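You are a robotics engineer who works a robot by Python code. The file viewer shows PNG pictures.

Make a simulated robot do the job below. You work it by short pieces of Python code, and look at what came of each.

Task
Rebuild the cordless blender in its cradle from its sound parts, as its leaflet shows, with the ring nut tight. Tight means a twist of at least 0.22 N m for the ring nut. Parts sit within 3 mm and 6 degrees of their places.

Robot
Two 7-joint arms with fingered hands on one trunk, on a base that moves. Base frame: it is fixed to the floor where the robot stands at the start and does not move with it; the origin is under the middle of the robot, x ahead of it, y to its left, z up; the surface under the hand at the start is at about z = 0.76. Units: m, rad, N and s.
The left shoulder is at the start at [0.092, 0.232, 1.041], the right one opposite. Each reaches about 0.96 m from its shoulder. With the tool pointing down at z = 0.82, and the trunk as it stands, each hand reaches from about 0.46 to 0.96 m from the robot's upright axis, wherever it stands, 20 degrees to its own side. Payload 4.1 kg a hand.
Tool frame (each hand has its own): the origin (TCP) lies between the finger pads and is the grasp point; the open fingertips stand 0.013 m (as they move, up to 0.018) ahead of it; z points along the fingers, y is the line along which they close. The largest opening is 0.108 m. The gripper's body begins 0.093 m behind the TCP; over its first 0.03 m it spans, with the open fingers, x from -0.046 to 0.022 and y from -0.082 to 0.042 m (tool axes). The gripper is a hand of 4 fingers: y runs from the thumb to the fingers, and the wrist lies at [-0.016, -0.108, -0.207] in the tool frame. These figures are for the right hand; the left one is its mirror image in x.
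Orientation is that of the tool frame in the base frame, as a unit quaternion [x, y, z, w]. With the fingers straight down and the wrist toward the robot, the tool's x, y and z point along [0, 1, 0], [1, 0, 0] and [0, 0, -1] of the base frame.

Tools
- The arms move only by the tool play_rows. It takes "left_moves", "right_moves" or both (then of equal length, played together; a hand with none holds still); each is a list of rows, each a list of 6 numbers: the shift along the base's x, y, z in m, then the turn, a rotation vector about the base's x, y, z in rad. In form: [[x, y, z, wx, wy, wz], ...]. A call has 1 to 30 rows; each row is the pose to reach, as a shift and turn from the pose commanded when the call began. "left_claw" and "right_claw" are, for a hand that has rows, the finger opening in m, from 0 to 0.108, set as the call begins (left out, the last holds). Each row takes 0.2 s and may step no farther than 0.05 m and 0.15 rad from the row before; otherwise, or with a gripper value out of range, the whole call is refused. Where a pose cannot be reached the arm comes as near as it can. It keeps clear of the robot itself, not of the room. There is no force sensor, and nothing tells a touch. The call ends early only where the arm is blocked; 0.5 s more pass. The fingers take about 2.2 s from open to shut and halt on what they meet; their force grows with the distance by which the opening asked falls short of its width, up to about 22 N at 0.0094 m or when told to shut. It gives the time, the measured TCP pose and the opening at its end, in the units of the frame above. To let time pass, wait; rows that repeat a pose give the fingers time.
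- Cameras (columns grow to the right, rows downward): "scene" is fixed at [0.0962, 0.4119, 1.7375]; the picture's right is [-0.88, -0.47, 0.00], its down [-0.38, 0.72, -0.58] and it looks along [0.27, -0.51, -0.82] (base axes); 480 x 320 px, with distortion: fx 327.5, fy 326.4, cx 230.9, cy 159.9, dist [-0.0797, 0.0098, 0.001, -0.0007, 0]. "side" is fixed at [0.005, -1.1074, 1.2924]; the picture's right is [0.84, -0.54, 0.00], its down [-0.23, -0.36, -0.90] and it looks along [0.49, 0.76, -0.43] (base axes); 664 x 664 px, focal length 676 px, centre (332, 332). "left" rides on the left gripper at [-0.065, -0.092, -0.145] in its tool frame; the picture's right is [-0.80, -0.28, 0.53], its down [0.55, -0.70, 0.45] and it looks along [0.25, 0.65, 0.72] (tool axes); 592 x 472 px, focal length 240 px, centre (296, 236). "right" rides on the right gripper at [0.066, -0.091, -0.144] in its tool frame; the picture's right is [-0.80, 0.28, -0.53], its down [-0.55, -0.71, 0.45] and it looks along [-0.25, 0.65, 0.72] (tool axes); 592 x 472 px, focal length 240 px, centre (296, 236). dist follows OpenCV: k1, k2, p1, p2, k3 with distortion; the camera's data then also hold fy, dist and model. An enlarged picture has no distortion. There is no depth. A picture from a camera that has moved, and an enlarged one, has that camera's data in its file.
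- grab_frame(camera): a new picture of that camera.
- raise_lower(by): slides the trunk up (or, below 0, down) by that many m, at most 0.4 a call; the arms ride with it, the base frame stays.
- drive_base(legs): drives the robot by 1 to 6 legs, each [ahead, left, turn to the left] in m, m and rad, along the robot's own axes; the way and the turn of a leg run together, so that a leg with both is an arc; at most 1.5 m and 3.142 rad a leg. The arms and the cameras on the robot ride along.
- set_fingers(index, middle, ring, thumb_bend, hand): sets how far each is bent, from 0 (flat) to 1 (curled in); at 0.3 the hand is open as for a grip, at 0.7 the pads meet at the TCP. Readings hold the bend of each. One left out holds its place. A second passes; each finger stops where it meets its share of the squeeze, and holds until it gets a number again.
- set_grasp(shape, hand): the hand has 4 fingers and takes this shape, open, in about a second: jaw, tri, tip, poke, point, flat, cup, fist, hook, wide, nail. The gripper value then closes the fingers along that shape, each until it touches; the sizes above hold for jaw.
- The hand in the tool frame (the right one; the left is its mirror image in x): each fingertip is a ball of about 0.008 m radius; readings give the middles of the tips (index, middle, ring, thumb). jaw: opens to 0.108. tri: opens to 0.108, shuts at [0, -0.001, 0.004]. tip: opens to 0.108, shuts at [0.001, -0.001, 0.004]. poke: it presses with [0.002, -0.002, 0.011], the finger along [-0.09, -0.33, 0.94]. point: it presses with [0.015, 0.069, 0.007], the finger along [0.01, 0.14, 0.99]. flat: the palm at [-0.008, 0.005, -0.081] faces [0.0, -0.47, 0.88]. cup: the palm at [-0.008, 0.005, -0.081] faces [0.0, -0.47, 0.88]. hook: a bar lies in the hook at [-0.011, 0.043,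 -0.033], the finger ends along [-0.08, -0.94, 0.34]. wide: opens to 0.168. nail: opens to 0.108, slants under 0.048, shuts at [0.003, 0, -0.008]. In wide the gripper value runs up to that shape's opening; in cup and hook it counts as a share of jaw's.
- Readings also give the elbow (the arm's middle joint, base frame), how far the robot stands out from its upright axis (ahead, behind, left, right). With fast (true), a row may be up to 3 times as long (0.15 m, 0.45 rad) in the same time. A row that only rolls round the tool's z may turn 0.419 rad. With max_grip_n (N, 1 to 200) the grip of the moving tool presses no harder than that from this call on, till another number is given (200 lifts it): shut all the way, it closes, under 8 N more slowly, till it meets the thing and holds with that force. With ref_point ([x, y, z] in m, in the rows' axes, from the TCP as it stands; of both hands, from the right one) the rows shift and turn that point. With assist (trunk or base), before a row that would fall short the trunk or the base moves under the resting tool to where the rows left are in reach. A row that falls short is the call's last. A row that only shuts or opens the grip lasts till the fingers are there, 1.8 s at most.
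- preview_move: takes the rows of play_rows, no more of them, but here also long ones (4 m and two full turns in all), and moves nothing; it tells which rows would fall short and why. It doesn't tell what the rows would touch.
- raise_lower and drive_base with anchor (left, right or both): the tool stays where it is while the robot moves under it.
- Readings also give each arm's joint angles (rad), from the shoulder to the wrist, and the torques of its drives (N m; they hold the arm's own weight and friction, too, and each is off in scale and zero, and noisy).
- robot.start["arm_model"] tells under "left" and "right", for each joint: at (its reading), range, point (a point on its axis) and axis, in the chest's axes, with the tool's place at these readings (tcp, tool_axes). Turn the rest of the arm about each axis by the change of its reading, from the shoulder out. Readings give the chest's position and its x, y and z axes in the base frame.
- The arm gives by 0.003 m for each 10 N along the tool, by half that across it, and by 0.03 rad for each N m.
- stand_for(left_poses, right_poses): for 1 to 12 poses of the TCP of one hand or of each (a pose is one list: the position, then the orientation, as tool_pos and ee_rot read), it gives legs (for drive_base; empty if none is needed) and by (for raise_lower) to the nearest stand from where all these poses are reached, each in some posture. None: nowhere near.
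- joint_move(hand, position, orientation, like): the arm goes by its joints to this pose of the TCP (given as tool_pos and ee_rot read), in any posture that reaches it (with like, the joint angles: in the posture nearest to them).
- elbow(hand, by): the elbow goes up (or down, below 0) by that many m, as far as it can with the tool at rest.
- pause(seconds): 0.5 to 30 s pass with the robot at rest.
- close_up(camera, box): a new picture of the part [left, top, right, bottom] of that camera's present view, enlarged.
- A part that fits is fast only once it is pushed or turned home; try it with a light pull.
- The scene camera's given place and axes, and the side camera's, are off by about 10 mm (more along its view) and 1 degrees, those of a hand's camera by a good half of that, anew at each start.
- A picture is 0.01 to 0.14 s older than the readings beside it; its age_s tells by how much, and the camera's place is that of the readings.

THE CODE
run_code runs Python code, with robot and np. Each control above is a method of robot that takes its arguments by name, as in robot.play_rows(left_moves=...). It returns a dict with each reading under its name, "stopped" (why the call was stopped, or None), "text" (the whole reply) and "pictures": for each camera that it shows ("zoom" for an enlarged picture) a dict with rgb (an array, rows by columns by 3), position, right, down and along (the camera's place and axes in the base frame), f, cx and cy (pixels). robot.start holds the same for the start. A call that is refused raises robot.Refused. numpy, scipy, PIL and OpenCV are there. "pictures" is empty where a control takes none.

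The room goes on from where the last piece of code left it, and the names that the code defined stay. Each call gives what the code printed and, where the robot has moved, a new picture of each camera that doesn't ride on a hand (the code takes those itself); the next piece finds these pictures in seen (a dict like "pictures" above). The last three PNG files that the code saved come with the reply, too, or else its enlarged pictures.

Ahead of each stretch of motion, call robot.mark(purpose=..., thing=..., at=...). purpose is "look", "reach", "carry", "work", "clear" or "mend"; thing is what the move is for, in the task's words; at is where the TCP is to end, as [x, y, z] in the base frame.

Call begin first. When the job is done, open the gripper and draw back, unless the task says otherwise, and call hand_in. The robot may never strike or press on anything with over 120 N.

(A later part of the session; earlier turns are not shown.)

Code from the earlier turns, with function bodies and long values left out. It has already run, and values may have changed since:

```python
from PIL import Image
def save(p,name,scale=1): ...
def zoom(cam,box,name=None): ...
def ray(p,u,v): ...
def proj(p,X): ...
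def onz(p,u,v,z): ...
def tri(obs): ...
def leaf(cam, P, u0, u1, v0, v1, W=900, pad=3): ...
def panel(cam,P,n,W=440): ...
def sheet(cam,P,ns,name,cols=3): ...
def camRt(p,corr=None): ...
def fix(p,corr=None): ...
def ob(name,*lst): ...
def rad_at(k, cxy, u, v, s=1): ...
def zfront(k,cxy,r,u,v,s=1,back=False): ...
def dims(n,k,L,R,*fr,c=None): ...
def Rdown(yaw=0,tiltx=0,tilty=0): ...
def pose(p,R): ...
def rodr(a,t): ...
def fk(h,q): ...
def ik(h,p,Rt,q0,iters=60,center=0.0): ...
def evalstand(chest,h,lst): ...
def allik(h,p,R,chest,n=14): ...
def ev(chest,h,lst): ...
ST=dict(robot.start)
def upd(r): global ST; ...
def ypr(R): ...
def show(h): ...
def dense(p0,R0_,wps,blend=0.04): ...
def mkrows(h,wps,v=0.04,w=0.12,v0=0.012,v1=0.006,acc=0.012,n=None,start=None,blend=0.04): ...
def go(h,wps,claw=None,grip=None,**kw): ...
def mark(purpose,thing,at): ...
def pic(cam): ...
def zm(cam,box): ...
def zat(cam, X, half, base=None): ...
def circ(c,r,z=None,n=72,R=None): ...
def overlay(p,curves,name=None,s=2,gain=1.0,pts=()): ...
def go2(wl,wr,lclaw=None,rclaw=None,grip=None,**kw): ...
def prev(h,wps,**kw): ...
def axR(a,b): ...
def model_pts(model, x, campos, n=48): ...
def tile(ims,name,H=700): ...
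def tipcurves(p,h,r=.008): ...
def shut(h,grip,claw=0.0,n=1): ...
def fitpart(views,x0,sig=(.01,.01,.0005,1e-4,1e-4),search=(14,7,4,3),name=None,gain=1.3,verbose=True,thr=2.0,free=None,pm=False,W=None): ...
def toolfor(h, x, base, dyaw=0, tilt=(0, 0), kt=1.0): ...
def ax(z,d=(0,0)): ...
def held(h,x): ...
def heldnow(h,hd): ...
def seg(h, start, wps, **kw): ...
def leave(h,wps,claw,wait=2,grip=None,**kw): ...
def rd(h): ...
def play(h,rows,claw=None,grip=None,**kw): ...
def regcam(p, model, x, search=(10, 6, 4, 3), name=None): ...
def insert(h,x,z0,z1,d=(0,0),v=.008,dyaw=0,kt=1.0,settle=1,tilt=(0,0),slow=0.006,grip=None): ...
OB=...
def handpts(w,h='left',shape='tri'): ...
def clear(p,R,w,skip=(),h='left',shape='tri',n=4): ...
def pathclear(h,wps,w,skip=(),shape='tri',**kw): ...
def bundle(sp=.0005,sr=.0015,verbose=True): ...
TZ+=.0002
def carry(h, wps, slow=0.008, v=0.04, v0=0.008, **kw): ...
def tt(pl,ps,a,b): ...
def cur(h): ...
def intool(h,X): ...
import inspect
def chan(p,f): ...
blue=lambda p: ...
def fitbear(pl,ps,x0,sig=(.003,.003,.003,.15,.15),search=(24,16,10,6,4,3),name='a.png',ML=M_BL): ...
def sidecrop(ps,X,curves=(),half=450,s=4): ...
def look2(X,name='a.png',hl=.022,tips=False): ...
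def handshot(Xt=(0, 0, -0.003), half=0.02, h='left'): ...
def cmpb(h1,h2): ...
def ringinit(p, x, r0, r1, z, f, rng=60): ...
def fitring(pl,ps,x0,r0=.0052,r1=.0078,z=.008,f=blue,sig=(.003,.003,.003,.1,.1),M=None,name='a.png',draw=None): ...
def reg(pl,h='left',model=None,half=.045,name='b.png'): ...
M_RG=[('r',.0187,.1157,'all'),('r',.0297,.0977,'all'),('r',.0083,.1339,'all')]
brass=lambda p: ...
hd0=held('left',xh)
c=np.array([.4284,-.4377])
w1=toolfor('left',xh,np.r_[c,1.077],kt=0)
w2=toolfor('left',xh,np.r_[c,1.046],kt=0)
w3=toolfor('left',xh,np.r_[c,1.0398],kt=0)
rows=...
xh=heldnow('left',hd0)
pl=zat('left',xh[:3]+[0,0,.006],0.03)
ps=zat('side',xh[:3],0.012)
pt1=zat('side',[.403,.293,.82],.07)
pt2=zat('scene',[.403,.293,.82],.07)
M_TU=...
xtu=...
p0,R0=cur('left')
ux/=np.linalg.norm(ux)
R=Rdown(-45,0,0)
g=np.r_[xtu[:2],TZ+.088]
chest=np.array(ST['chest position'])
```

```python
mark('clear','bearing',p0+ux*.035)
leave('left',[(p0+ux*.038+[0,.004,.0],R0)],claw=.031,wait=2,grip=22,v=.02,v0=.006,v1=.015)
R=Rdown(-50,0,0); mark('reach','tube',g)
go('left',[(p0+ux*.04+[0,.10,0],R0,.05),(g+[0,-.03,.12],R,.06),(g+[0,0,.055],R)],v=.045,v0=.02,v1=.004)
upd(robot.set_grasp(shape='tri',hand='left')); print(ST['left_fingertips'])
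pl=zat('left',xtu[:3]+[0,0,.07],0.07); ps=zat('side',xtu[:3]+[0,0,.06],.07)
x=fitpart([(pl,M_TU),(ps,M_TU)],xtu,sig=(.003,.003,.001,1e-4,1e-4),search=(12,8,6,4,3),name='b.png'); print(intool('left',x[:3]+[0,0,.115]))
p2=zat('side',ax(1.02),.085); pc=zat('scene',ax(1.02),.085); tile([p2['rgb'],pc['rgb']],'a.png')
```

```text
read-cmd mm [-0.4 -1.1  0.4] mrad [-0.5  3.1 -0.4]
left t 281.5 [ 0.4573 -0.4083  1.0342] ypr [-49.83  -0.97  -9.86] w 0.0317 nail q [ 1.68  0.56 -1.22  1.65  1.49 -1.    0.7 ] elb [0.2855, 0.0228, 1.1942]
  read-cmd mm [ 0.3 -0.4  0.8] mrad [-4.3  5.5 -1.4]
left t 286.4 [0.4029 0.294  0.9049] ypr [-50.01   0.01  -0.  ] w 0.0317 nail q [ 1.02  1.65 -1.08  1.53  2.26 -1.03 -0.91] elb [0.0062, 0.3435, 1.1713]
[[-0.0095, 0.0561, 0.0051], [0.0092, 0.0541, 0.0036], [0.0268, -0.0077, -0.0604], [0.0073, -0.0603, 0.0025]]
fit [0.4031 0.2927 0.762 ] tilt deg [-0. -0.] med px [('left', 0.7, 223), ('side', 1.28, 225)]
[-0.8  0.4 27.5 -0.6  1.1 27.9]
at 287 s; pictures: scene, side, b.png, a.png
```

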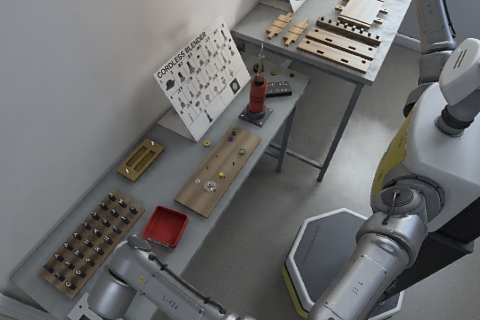

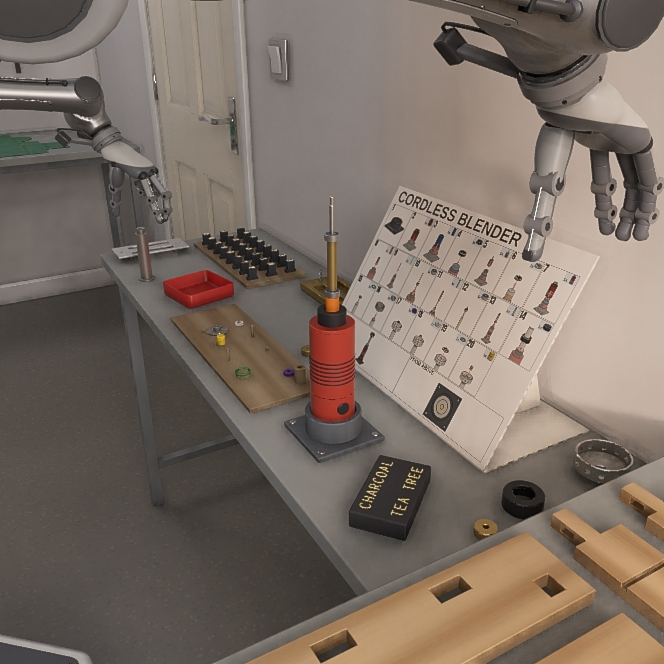

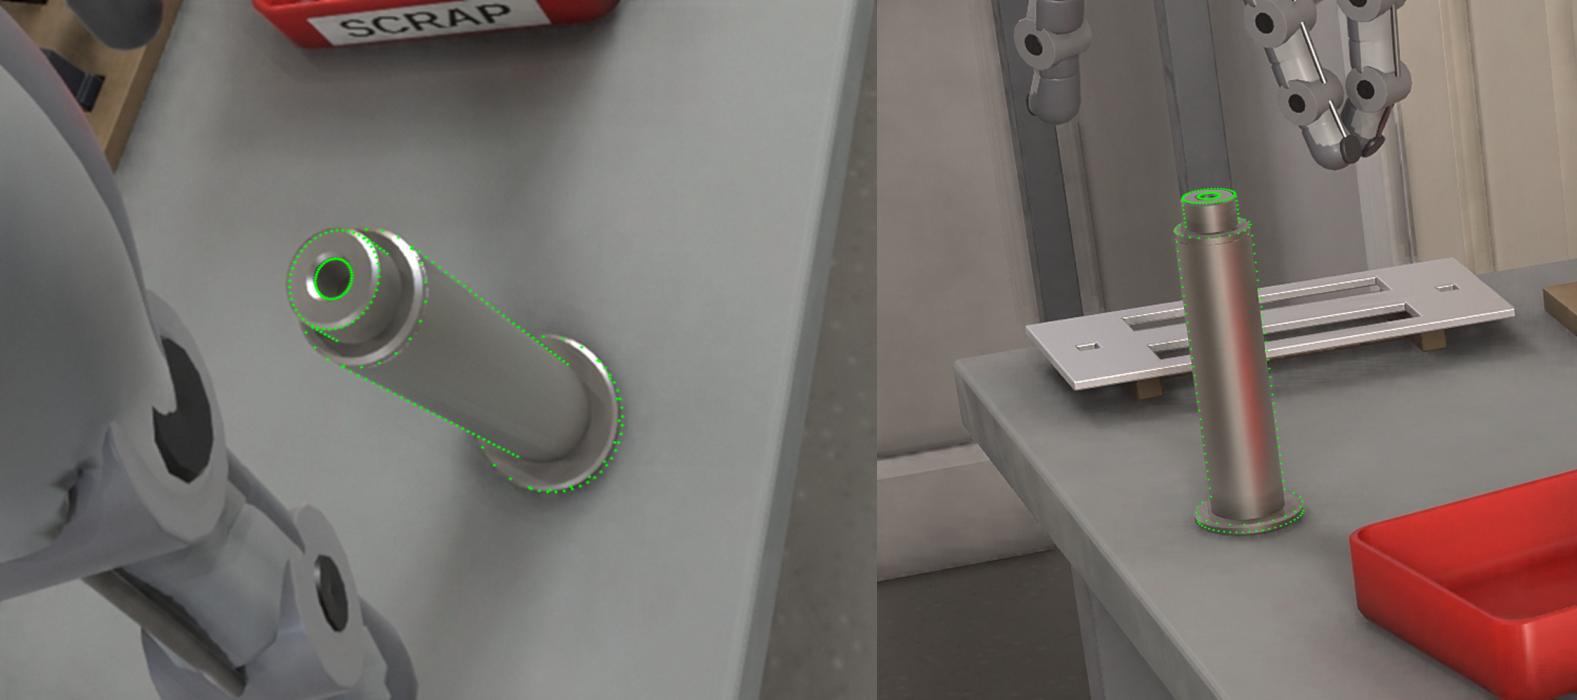

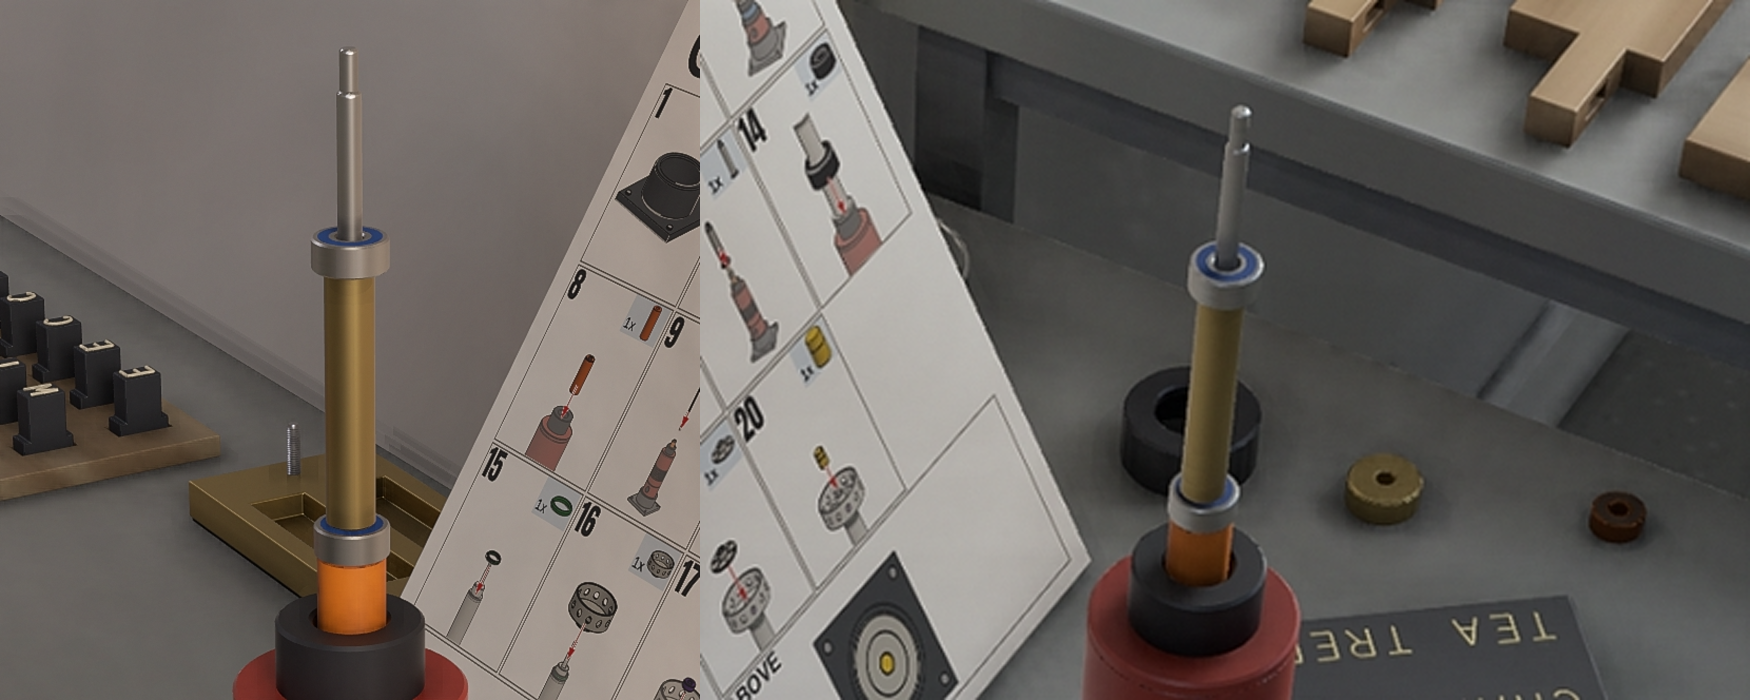

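```python
M_B2=[('c',0.0095,0.001,0.007),('r',0.0094,0.0003,'front'),('r',0.0078,0.008,(-110,110))]
p2=zat('side',ax(1.045),.012); pc=zat('scene',ax(1.045),.02)
xb2=fitpart([(p2,M_B2),(pc,M_B2)],np.r_[.4285,-.4377,1.041,0,0],sig=(.002,.002,.001,1e-3,1e-3),search=(8,6,4,3),name='b.png')
p2=zat('side',ax(.972),.012); pc=zat('scene',ax(.972),.02)
xb1=fitpart([(p2,M_B2),(pc,M_B2)],np.r_[.4285,-.4377,.9672,0,0],sig=(.002,.002,.001,1e-3,1e-3),search=(8,6,4,3))
p0,R=cur('left'); g=p0+[0,0,-.053]-.0008*R[:,0]
rows=mkrows('left',[(g,R)],v=.009,v0=.005,v1=.003,n=8)
play('left',rows,claw=.040); shut('left',18)
mark('carry','tube',ax(1.04))
play('left',[[0,0,z,0,0,0] for z in (.003,.009,.018,.026,.03)]); show('left'); print(ST['left_fingertips'])
X=x[:3]+[0,0,.030]
pl=zat('left',X+[0,0,.07],0.07); ps=zat('side',X+[0,0,.06],.07)
M_TUH=[('c',.0125,.008,.065),('r',.018,.003,(-120,120)),('r',.018,.0002,'front'),('r',.0086,.115,'all')]
xh=fitpart([(pl,M_TUH),(ps,M_TUH)],np.r_[X,0,0],sig=(.003,.003,.002,.03,.03),search=(12,8,6,4,3),name='a.png'); hd0=held('left',xh); print(hd0)
```

```text
fit [ 0.4284 -0.4381  1.041 ] tilt deg [-0. -0.] med px [('side', 0.38, 52), ('scene', 0.59, 49)]
fit [ 0.4282 -0.4385  0.9667] tilt deg [-0. -0.] med px [('side', 0.64, 52), ('scene', 0.69, 52)]
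  read-cmd mm [-1.6 -0.1  0.2] mrad [-5.   7.4 -1.4]
  read-cmd mm [-1.6 -0.3  0.3] mrad [-5.   7.4 -1.4]
left t 291.1 [0.4023 0.2935 0.8519] ypr [-50.01   0.01  -0.  ] w 0.0187 tri q [ 0.93  1.61 -1.08  1.53  2.25 -0.94 -0.96] elb [0.0129, 0.3433, 1.1523]
[[-0.0081, 0.0161, 0.0046], [0.0092, 0.0147, 0.0042], [0.0273, -0.0079, -0.0646], [-0.0001, -0.0169, 0.0028]] [0.64, 0.65, 0.98, 0.63]
  read-cmd mm [-0.3  0.1  0.8] mrad [-4.3  5.5 -1.4]
left t 292.6 [0.4023 0.2935 0.8819] ypr [-50.01   0.01  -0.  ] w 0.0174 tri q [ 1.    1.64 -1.1   1.54  2.26 -0.98 -0.93] elb [0.0089, 0.3412, 1.1656]
[[-0.0081, 0.0161, 0.0046], [0.0092, 0.0147, 0.0042], [0.0264, -0.0041, -0.0709], [0.0, -0.0167, 0.0016]]
fit [0.4005 0.2945 0.792 ] tilt deg [ 1.52 -1.51] med px [('left', 1.35, 139), ('side', 0.73, 144)]
(array([-0.0007, -0.0019,  0.0899]), array([ 0.0033,  0.0371, -0.9993]))
at 293 s; pictures: scene, side, b.png, a.png
```

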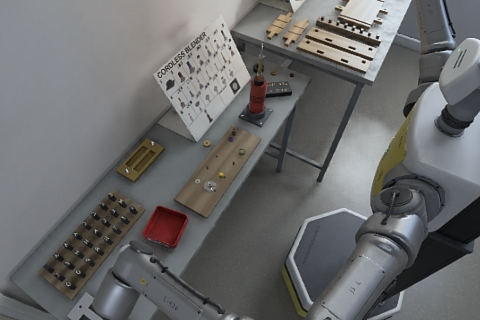

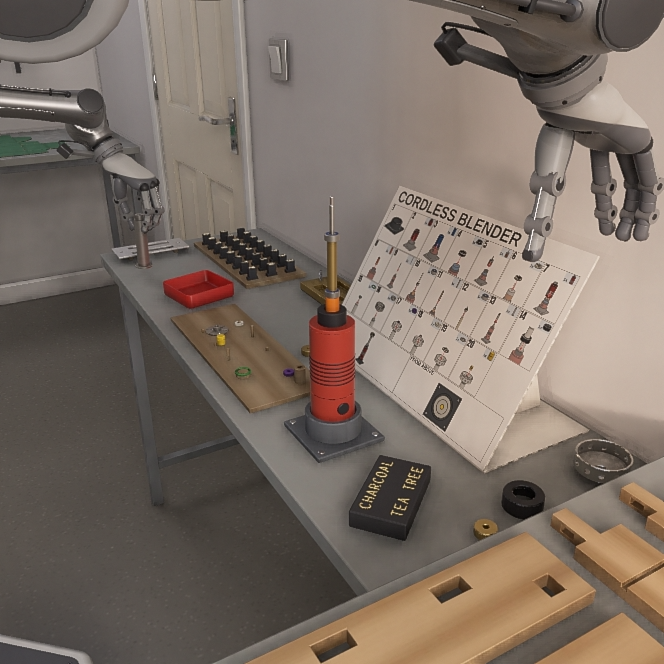

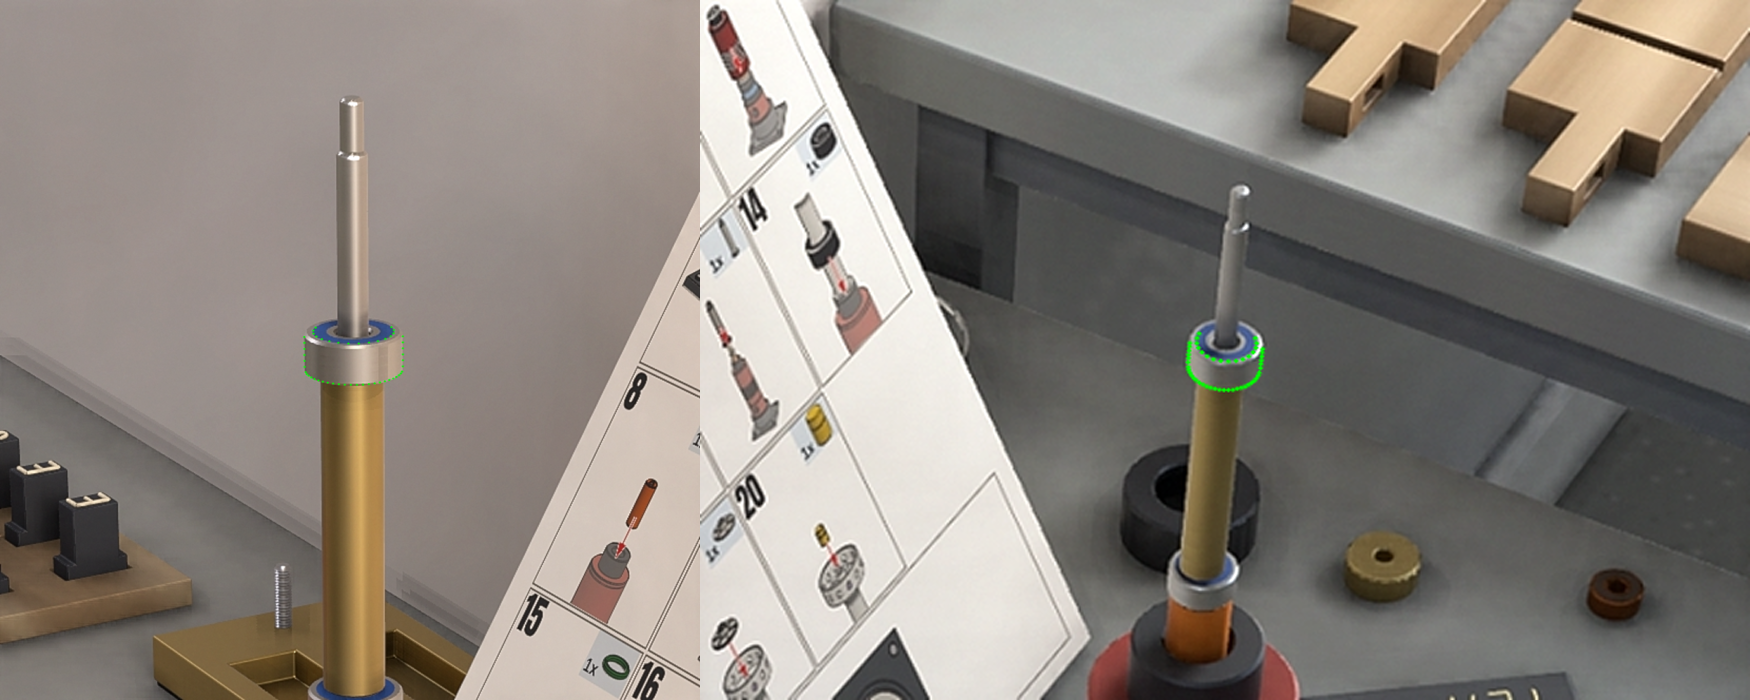

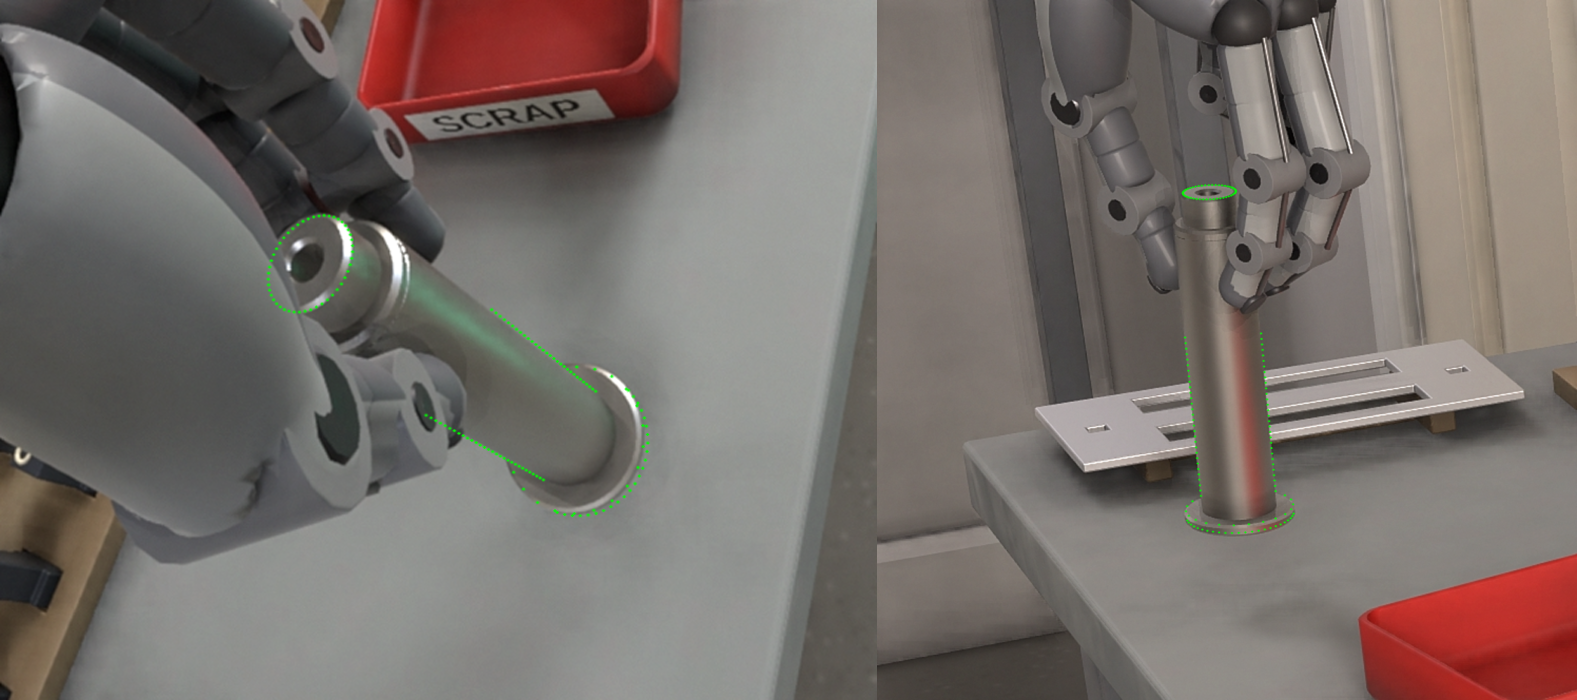

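```python
OB.pop('tube',None)
p0,R=cur('left'); c=np.array([.4284,-.4380])
w=toolfor('left',xh,np.r_[c,1.059],kt=.8)
wps=[(p0+[0,-.02,.09],R,.06),(w[0]+[0,.14,.058],w[1],.08),(w[0]+[0,0,.058],w[1],.012),w]
prev('left',wps)
rows=mkrows('left',wps[:2]+[(w[0]+[0,0,.056],w[1],.012),(w[0]+[0,0,.04],w[1])],v=.045,v0=.008,v1=.008); print(len(rows))
play('left',rows); show('left')
xh=heldnow('left',hd0)
pl=zat('left',xh[:3]+[0,0,.04],0.075); ps=zat('side',xh[:3]+[0,0,.04],.075); pn=reg(pl,model=M_RG[:2],name=None)
xh=fitpart([(pl,M_TUH),(ps,M_TUH)],xh,sig=(.003,.003,.002,.03,.03),search=(12,8,6,4,3),name='a.png'); hd0=held('left',xh); print(hd0)
```

```text
every row is in reach
left fingertips at the last pose, as now bent (base frame): [[0.432, -0.456, 1.145], [0.446, -0.443, 1.145], [0.445, -0.416, 1.22], [0.417, -0.425, 1.146]]
23
  read-cmd mm [0.  0.1 1.3] mrad [-2.2  2.8  2.9]
left t 298.5 [ 0.4283 -0.4372  1.1889] ypr [-50.01  -1.7    0.15] w 0.0176 tri q [ 1.97  0.51 -1.14  1.52  1.59 -1.22  0.67] elb [0.2518, -0.0253, 1.2925]
  cam shift mm [-0.94 -0.57 -1.72]
fit [ 0.4291 -0.4384  1.0984] tilt deg [-0.57  0.24] med px [('left', 0.84, 134), ('side', 0.37, 99)]
(array([-0.0004, -0.0012,  0.0905]), array([-0.0022,  0.0201, -0.9998]))
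at 298 s; pictures: scene, side, a.png
```

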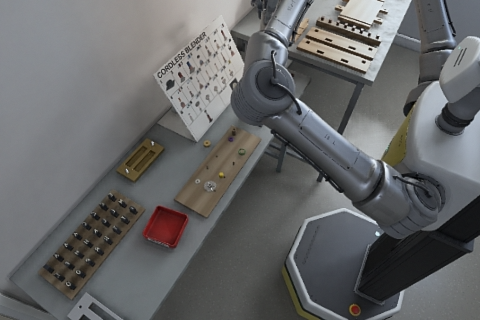

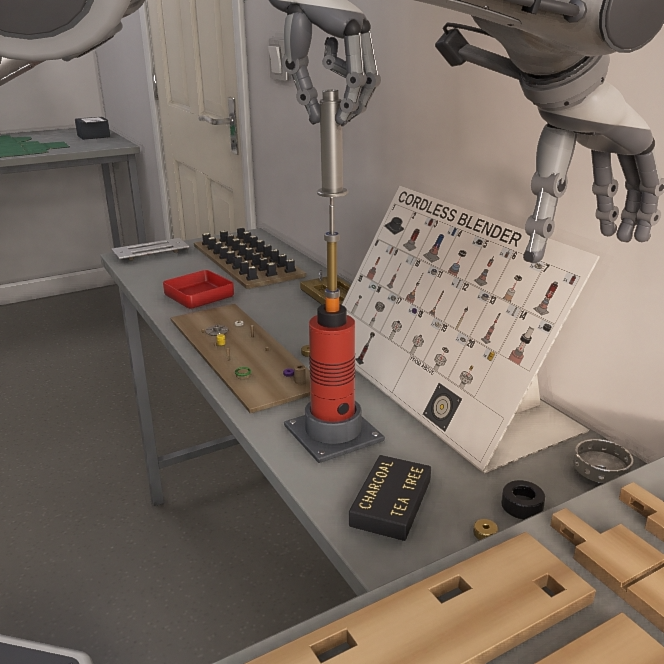

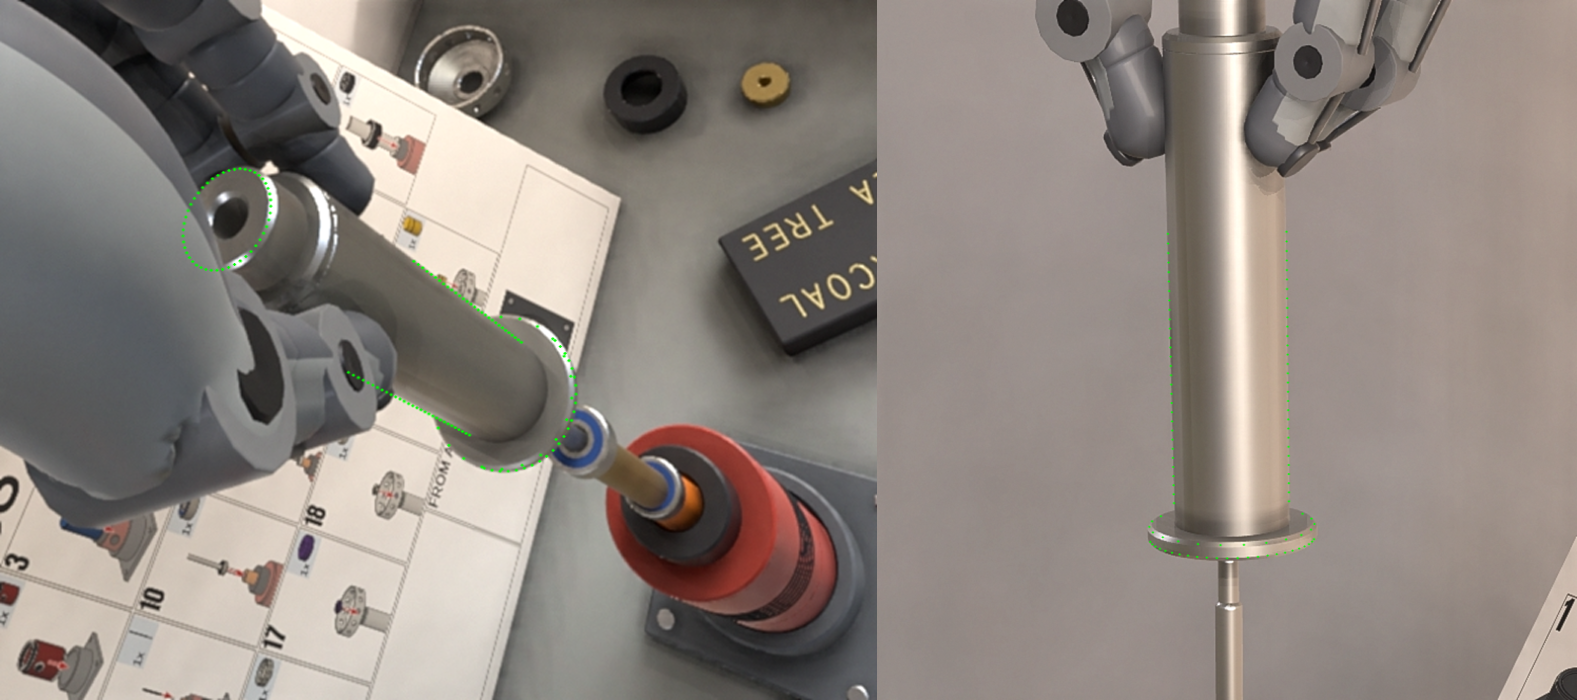

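```python
w=toolfor('left',xh,np.r_[c+[.0003,-.0003],1.0535],kt=1); w0=(w[0]+[0,0,.006],w[1])
rows=mkrows('left',[w0],v=.009,v0=.005,v1=.002,acc=.003)+seg('left',w0,[w],v=.002,v0=.002,v1=.002)
play('left',rows); show('left')
def meas(xh,M,zc=.04,half=.065,regm=None,name='a.png',sig=(.003,.003,.002,.03,.03),search=(8,6,4,3),h='left',hs=None):
    pl=zat(h,xh[:3]+[0,0,zc],half); ps=zat('side',xh[:3]+[0,0,zc],hs or half); pn=reg(pl,h=h,model=regm or M_RG[:2],name=None)
    return fitpart([(pl,M),(ps,M)],xh,sig=sig,search=search,name=name),pl,ps
xh,pl,ps=meas(heldnow('left',hd0),M_TUH); hd0=held('left',xh); print(hd0)
p2=zat('side',ax(1.05),.012); Image.fromarray(sidecrop(p2,ax(1.05),[(model_pts(M_B2,xb2,fix(p2)['position'])[0],1),model_pts(M_TUH,xh,fix(p2)['position'])[0]],half=450,s=3)).save('b.png')
```

```text
read-cmd mm [-0.6 -0.7  0.9] mrad [2.1 4.5 0.3]
left t 301.2 [ 0.4288 -0.4374  1.144 ] ypr [-50.    -1.15  -0.12] w 0.0176 tri q [ 1.92  0.51 -1.19  1.59  1.54 -1.17  0.72] elb [0.2619, -0.0175, 1.2745]
  cam shift mm [-2.02  1.41 -1.76]
fit [ 0.4293 -0.4386  1.0524] tilt deg [0.03 0.  ] med px [('left', 1.03, 130), ('side', 0.23, 99)]
(array([-0.0002, -0.0006,  0.0917]), array([-0.0018,  0.0204, -0.9998]))
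at 301 s; pictures: scene, side, a.png, b.png
```

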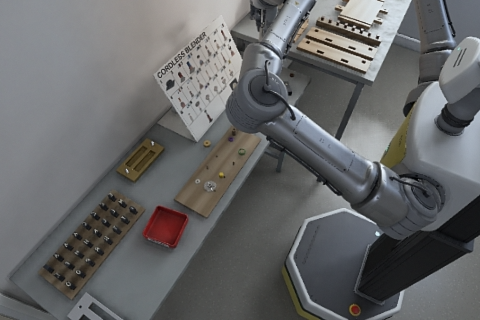

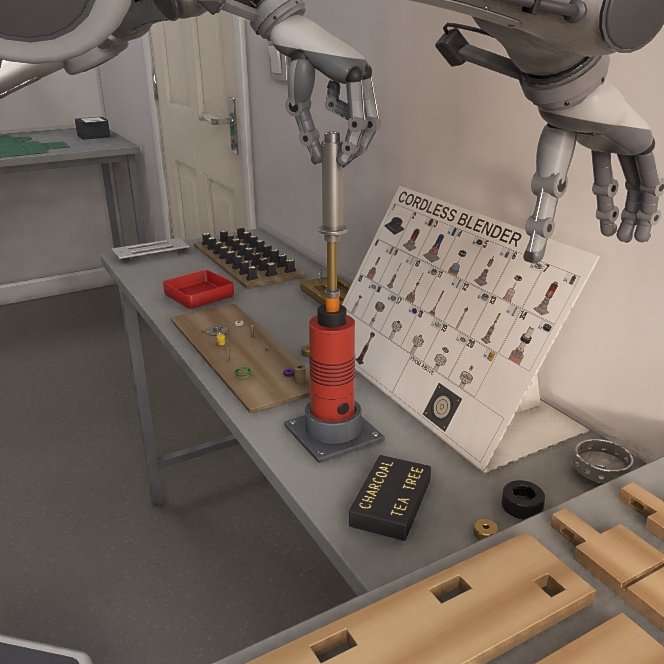

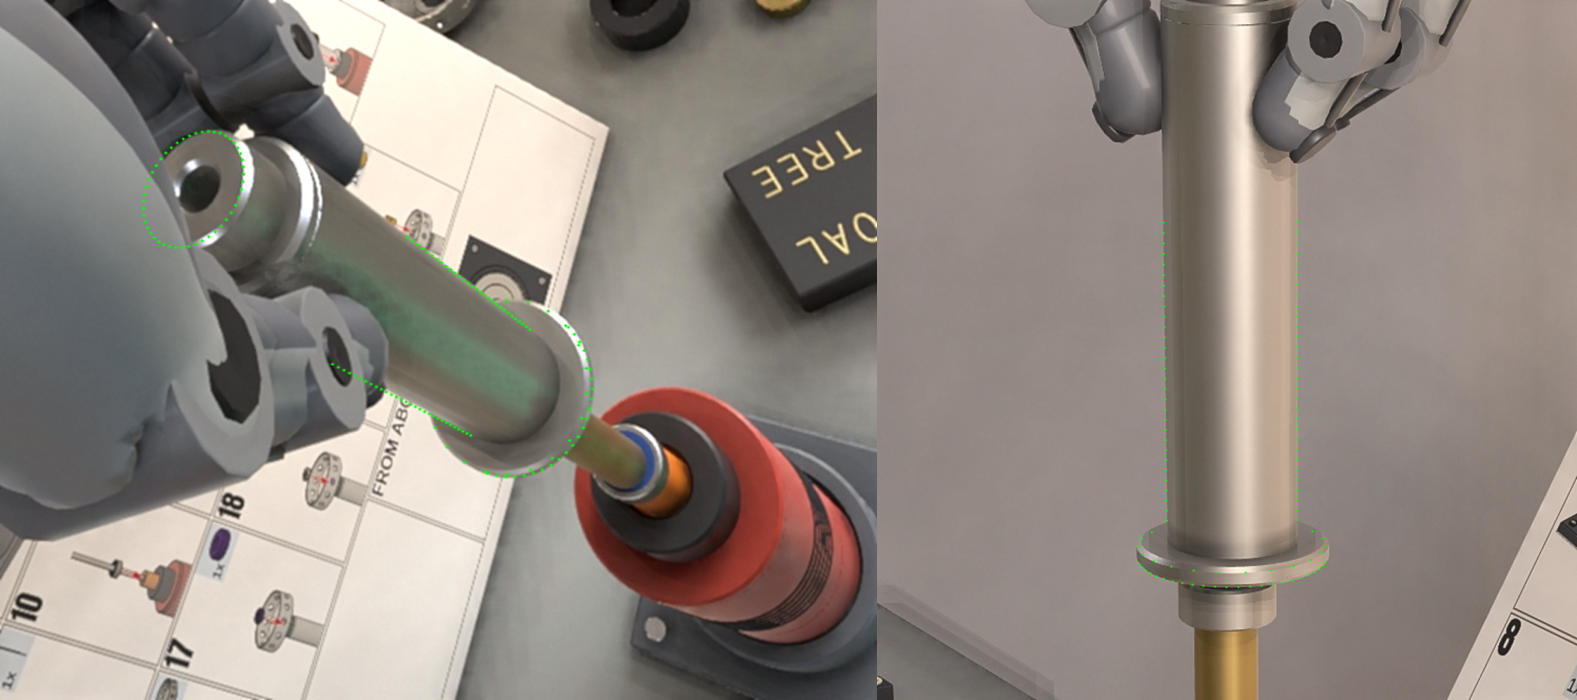

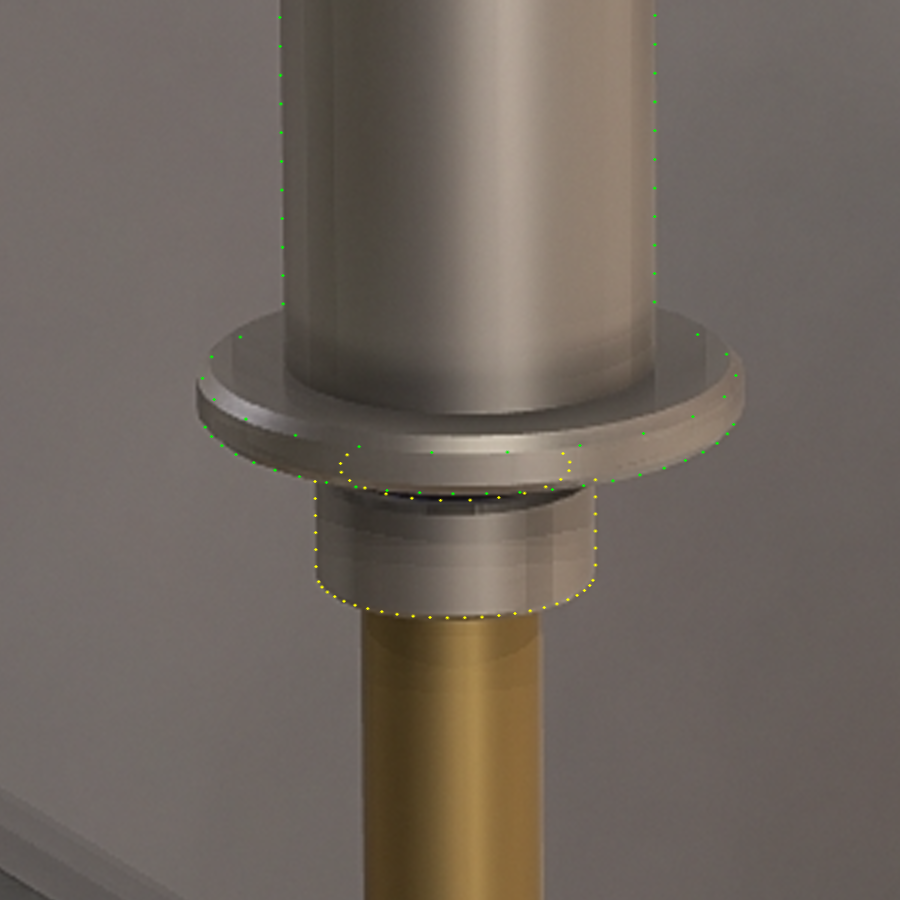

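```python
d=[-.0007,.0004]
play('left',[[d[0],d[1],z,0,0,0] for z in (-.0003,-.001,-.0025,-.004,-.006,-.008,-.0105,-.013)]); show('left'); print(ST['left_joint torques'])
xh,pl,ps=meas(heldnow('left',hd0),M_TUH); print(held('left',xh))
```

```text
read-cmd mm [-0.9  0.6  1.6] mrad [0.2 3.8 0.3]
left t 303.3 [ 0.4281 -0.437   1.131 ] ypr [-50.    -1.15  -0.12] w 0.0175 tri q [ 1.9   0.51 -1.2   1.62  1.52 -1.16  0.74] elb [0.2649, -0.0147, 1.2683]
[30.46, 14.77, 5.49, -1.15, -1.95, 1.35, -0.33]
  cam shift mm [ 0.26 -0.19 -2.1 ]
fit [ 0.4295 -0.437   1.0399] tilt deg [-0.5  -0.37] med px [('left', 0.88, 136), ('side', 0.37, 99)]
(array([ 0.0013, -0.001 ,  0.0911]), array([-0.0129,  0.0194, -0.9997]))
at 303 s; pictures: scene, side, a.png
```

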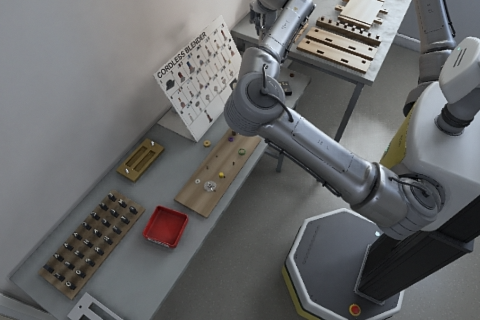

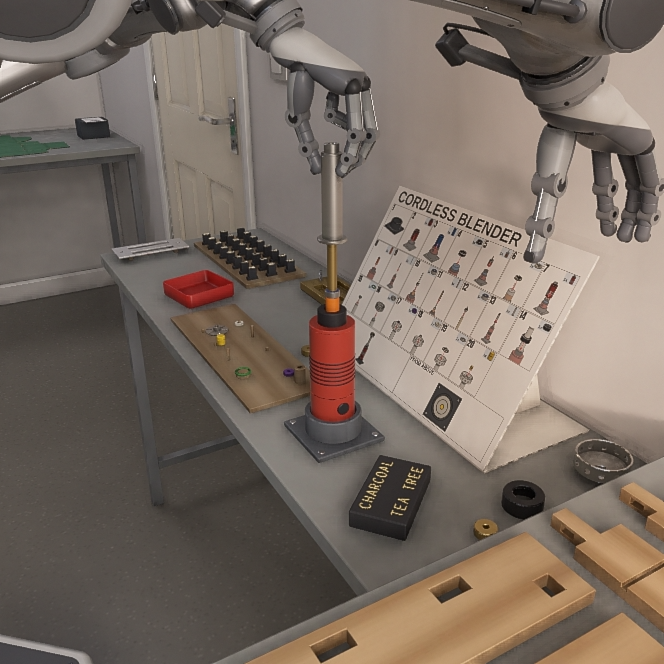

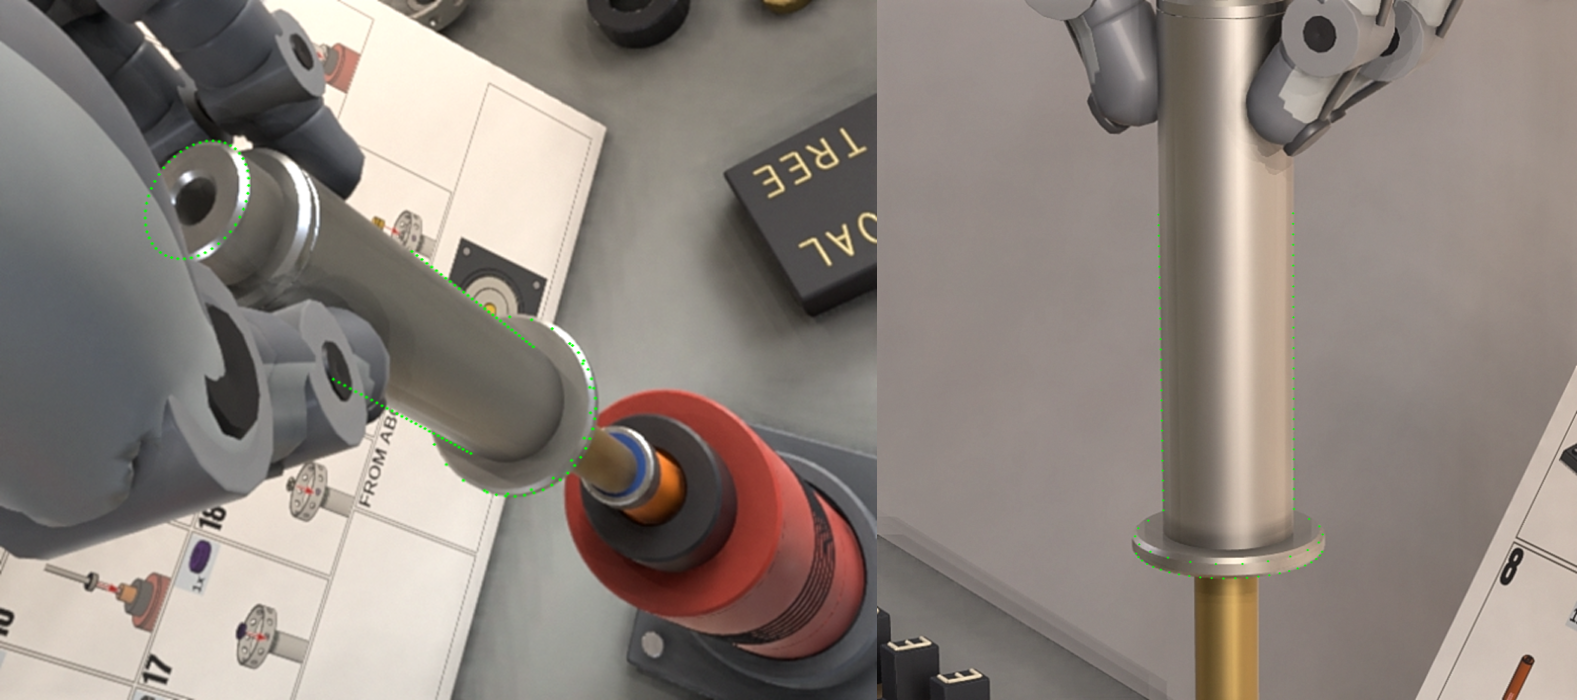

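```python
p0,R=cur('left'); z=xh[2]
w1=(p0+[-.0002,-.0004,.994-z],R); w2=(p0+[-.0002,-.0004,.979-z],R)
rows=mkrows('left',[w1],v=.009,v0=.004,v1=.002,acc=.003)+seg('left',w1,[w2],v=.002,v0=.002,v1=.002)
hd0=held('left',xh); play('left',rows); show('left'); print(ST['left_joint torques'])
xh,pl,ps=meas(heldnow('left',hd0),M_TUH,regm=[('r',.0297,.0977,(-200,20))]); print(held('left',xh))
p2=zat('side',ax(1.03),.07); Image.fromarray(overlay(p2,[],s=1.5)).save('b.png')
```

```text
read-cmd mm [-1.3  0.8  2.1] mrad [1.4 6.4 0.3]
left t 307.0 [ 0.4279 -0.4374  1.0701] ypr [-50.    -1.15  -0.12] w 0.0173 tri q [ 1.82  0.51 -1.27  1.7   1.4  -1.09  0.82] elb [0.2786, -0.0091, 1.2367]
[31.67, 14.3, 7.14, -0.91, -1.98, 1.35, -0.42]
  cam shift mm [ 0.87 -0.52  0.16]
fit [ 0.4282 -0.4377  0.979 ] tilt deg [ 0.28 -0.24] med px [('left', 0.72, 135), ('side', 0.36, 100)]
(array([ 0.0003, -0.0014,  0.0912]), array([-0.0012,  0.0264, -0.9996]))
at 307 s; pictures: scene, side, a.png, b.png
```

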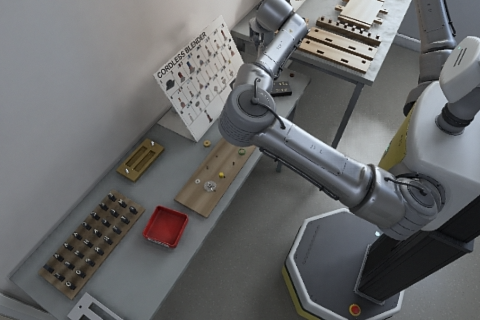

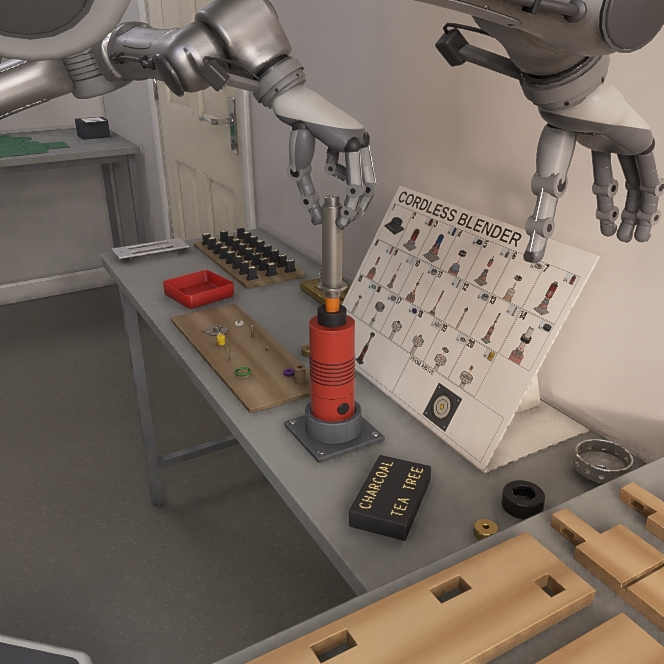

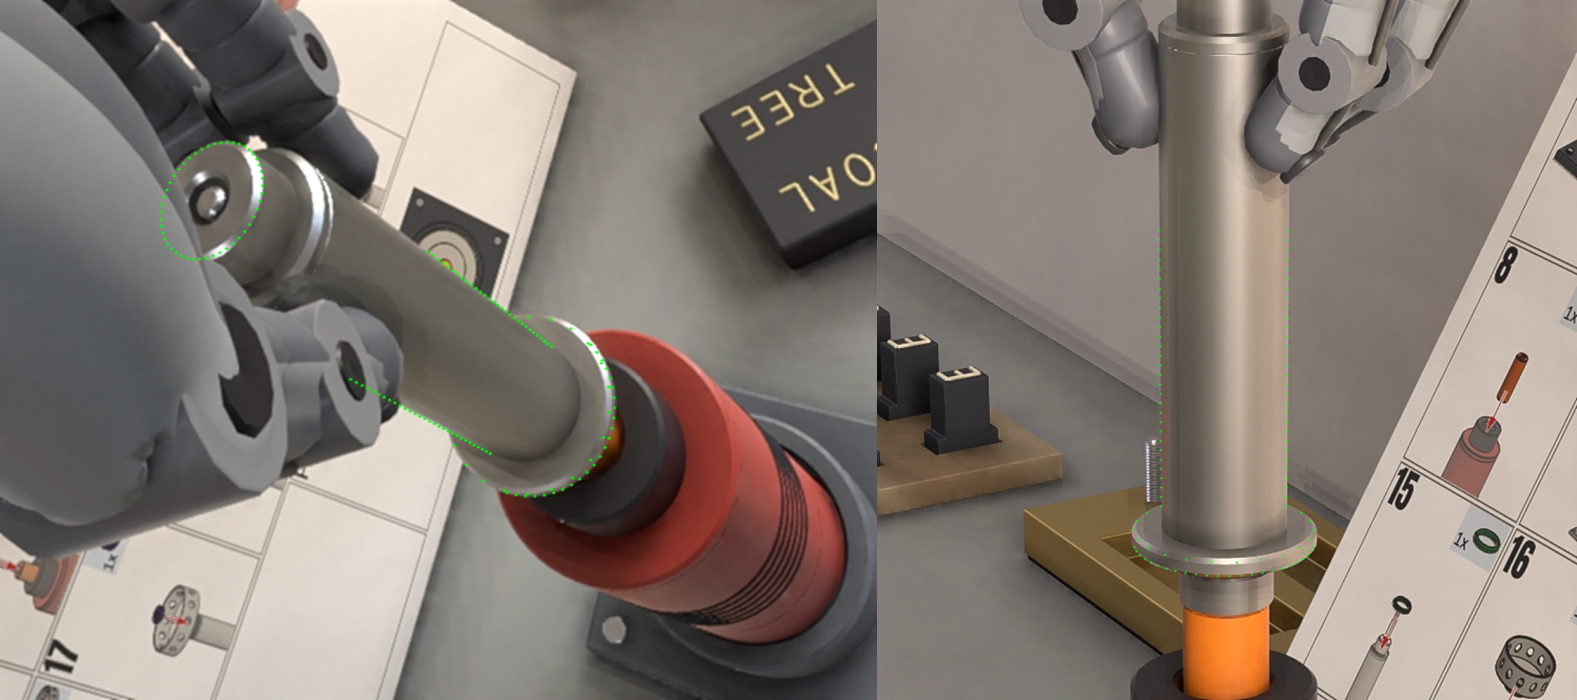

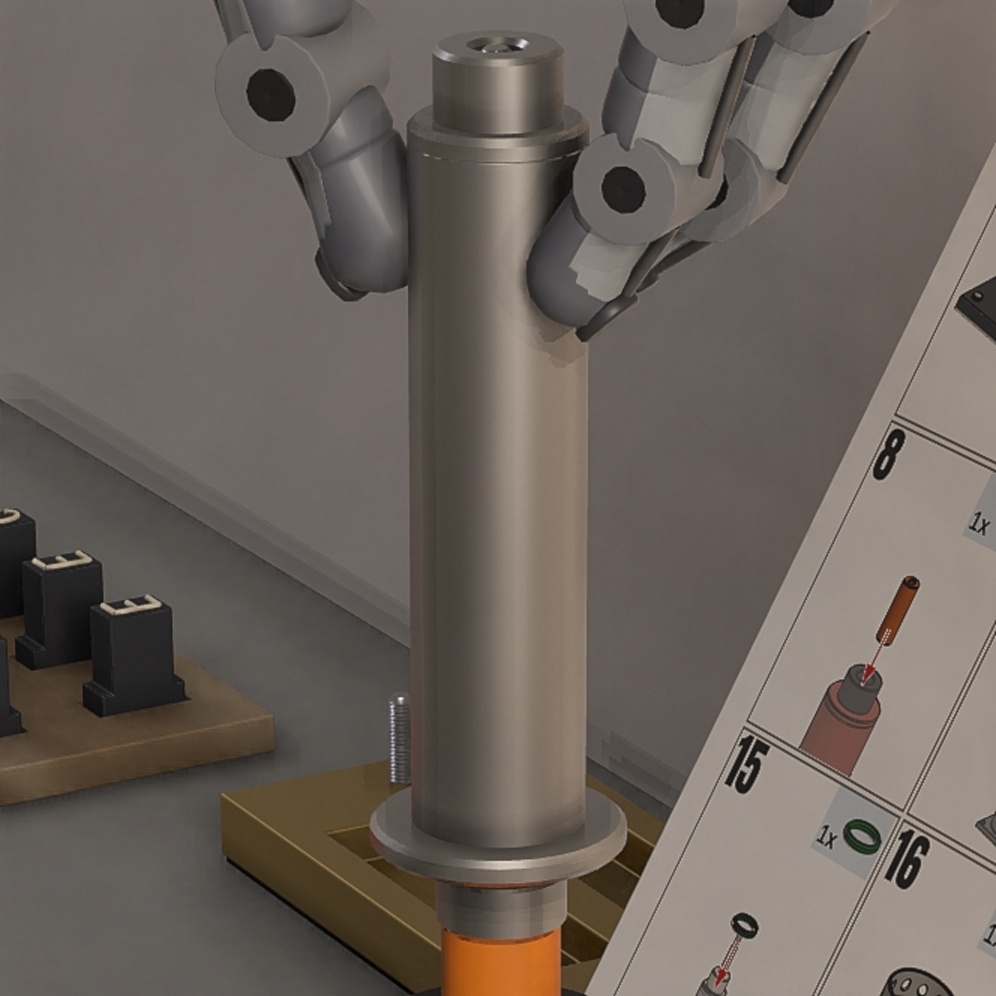

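```python
p0,R=cur('left'); z=xh[2]; hd0=held('left',xh); d=[.0003,-.0004]
zs=np.r_[.9785,.977,.9755,.974,.972,.970,.967,.964,.961,.958,.955,.9525,.950,.9485,.9475]
play('left',[[d[0],d[1],k-z,0,0,0] for k in zs]); show('left'); print(ST['left_joint torques'])
xh,pl,ps=meas(heldnow('left',hd0),M_TUH,regm=[('r',.0297,.0977,(-200,20))]); print(held('left',xh))
p2=zat('side',ax(.95),.012); Image.fromarray(sidecrop(p2,ax(.95),[],half=450,s=3)).save('b.png')
```

```text
read-cmd mm [-0.4  0.5  1.9] mrad [0.2 3.8 0.3]
left t 310.5 [ 0.4282 -0.4378  1.0387] ypr [-50.    -1.15  -0.12] w 0.0173 tri q [ 1.78  0.5  -1.29  1.73  1.34 -1.06  0.85] elb [0.2819, -0.0079, 1.2164]
[29.43, 13.26, 5.24, -0.05, -1.49, 0.92, -0.42]
  cam shift mm [ 0.16 -0.12 -0.08]
fit [ 0.4288 -0.4387  0.9498] tilt deg [-0.02 -0.25] med px [('left', 0.81, 135), ('side', 0.36, 100)]
(array([ 0.0001, -0.0007,  0.0888]), array([-0.0053,  0.0232, -0.9997]))
at 310 s; pictures: scene, side, a.png, b.png
```

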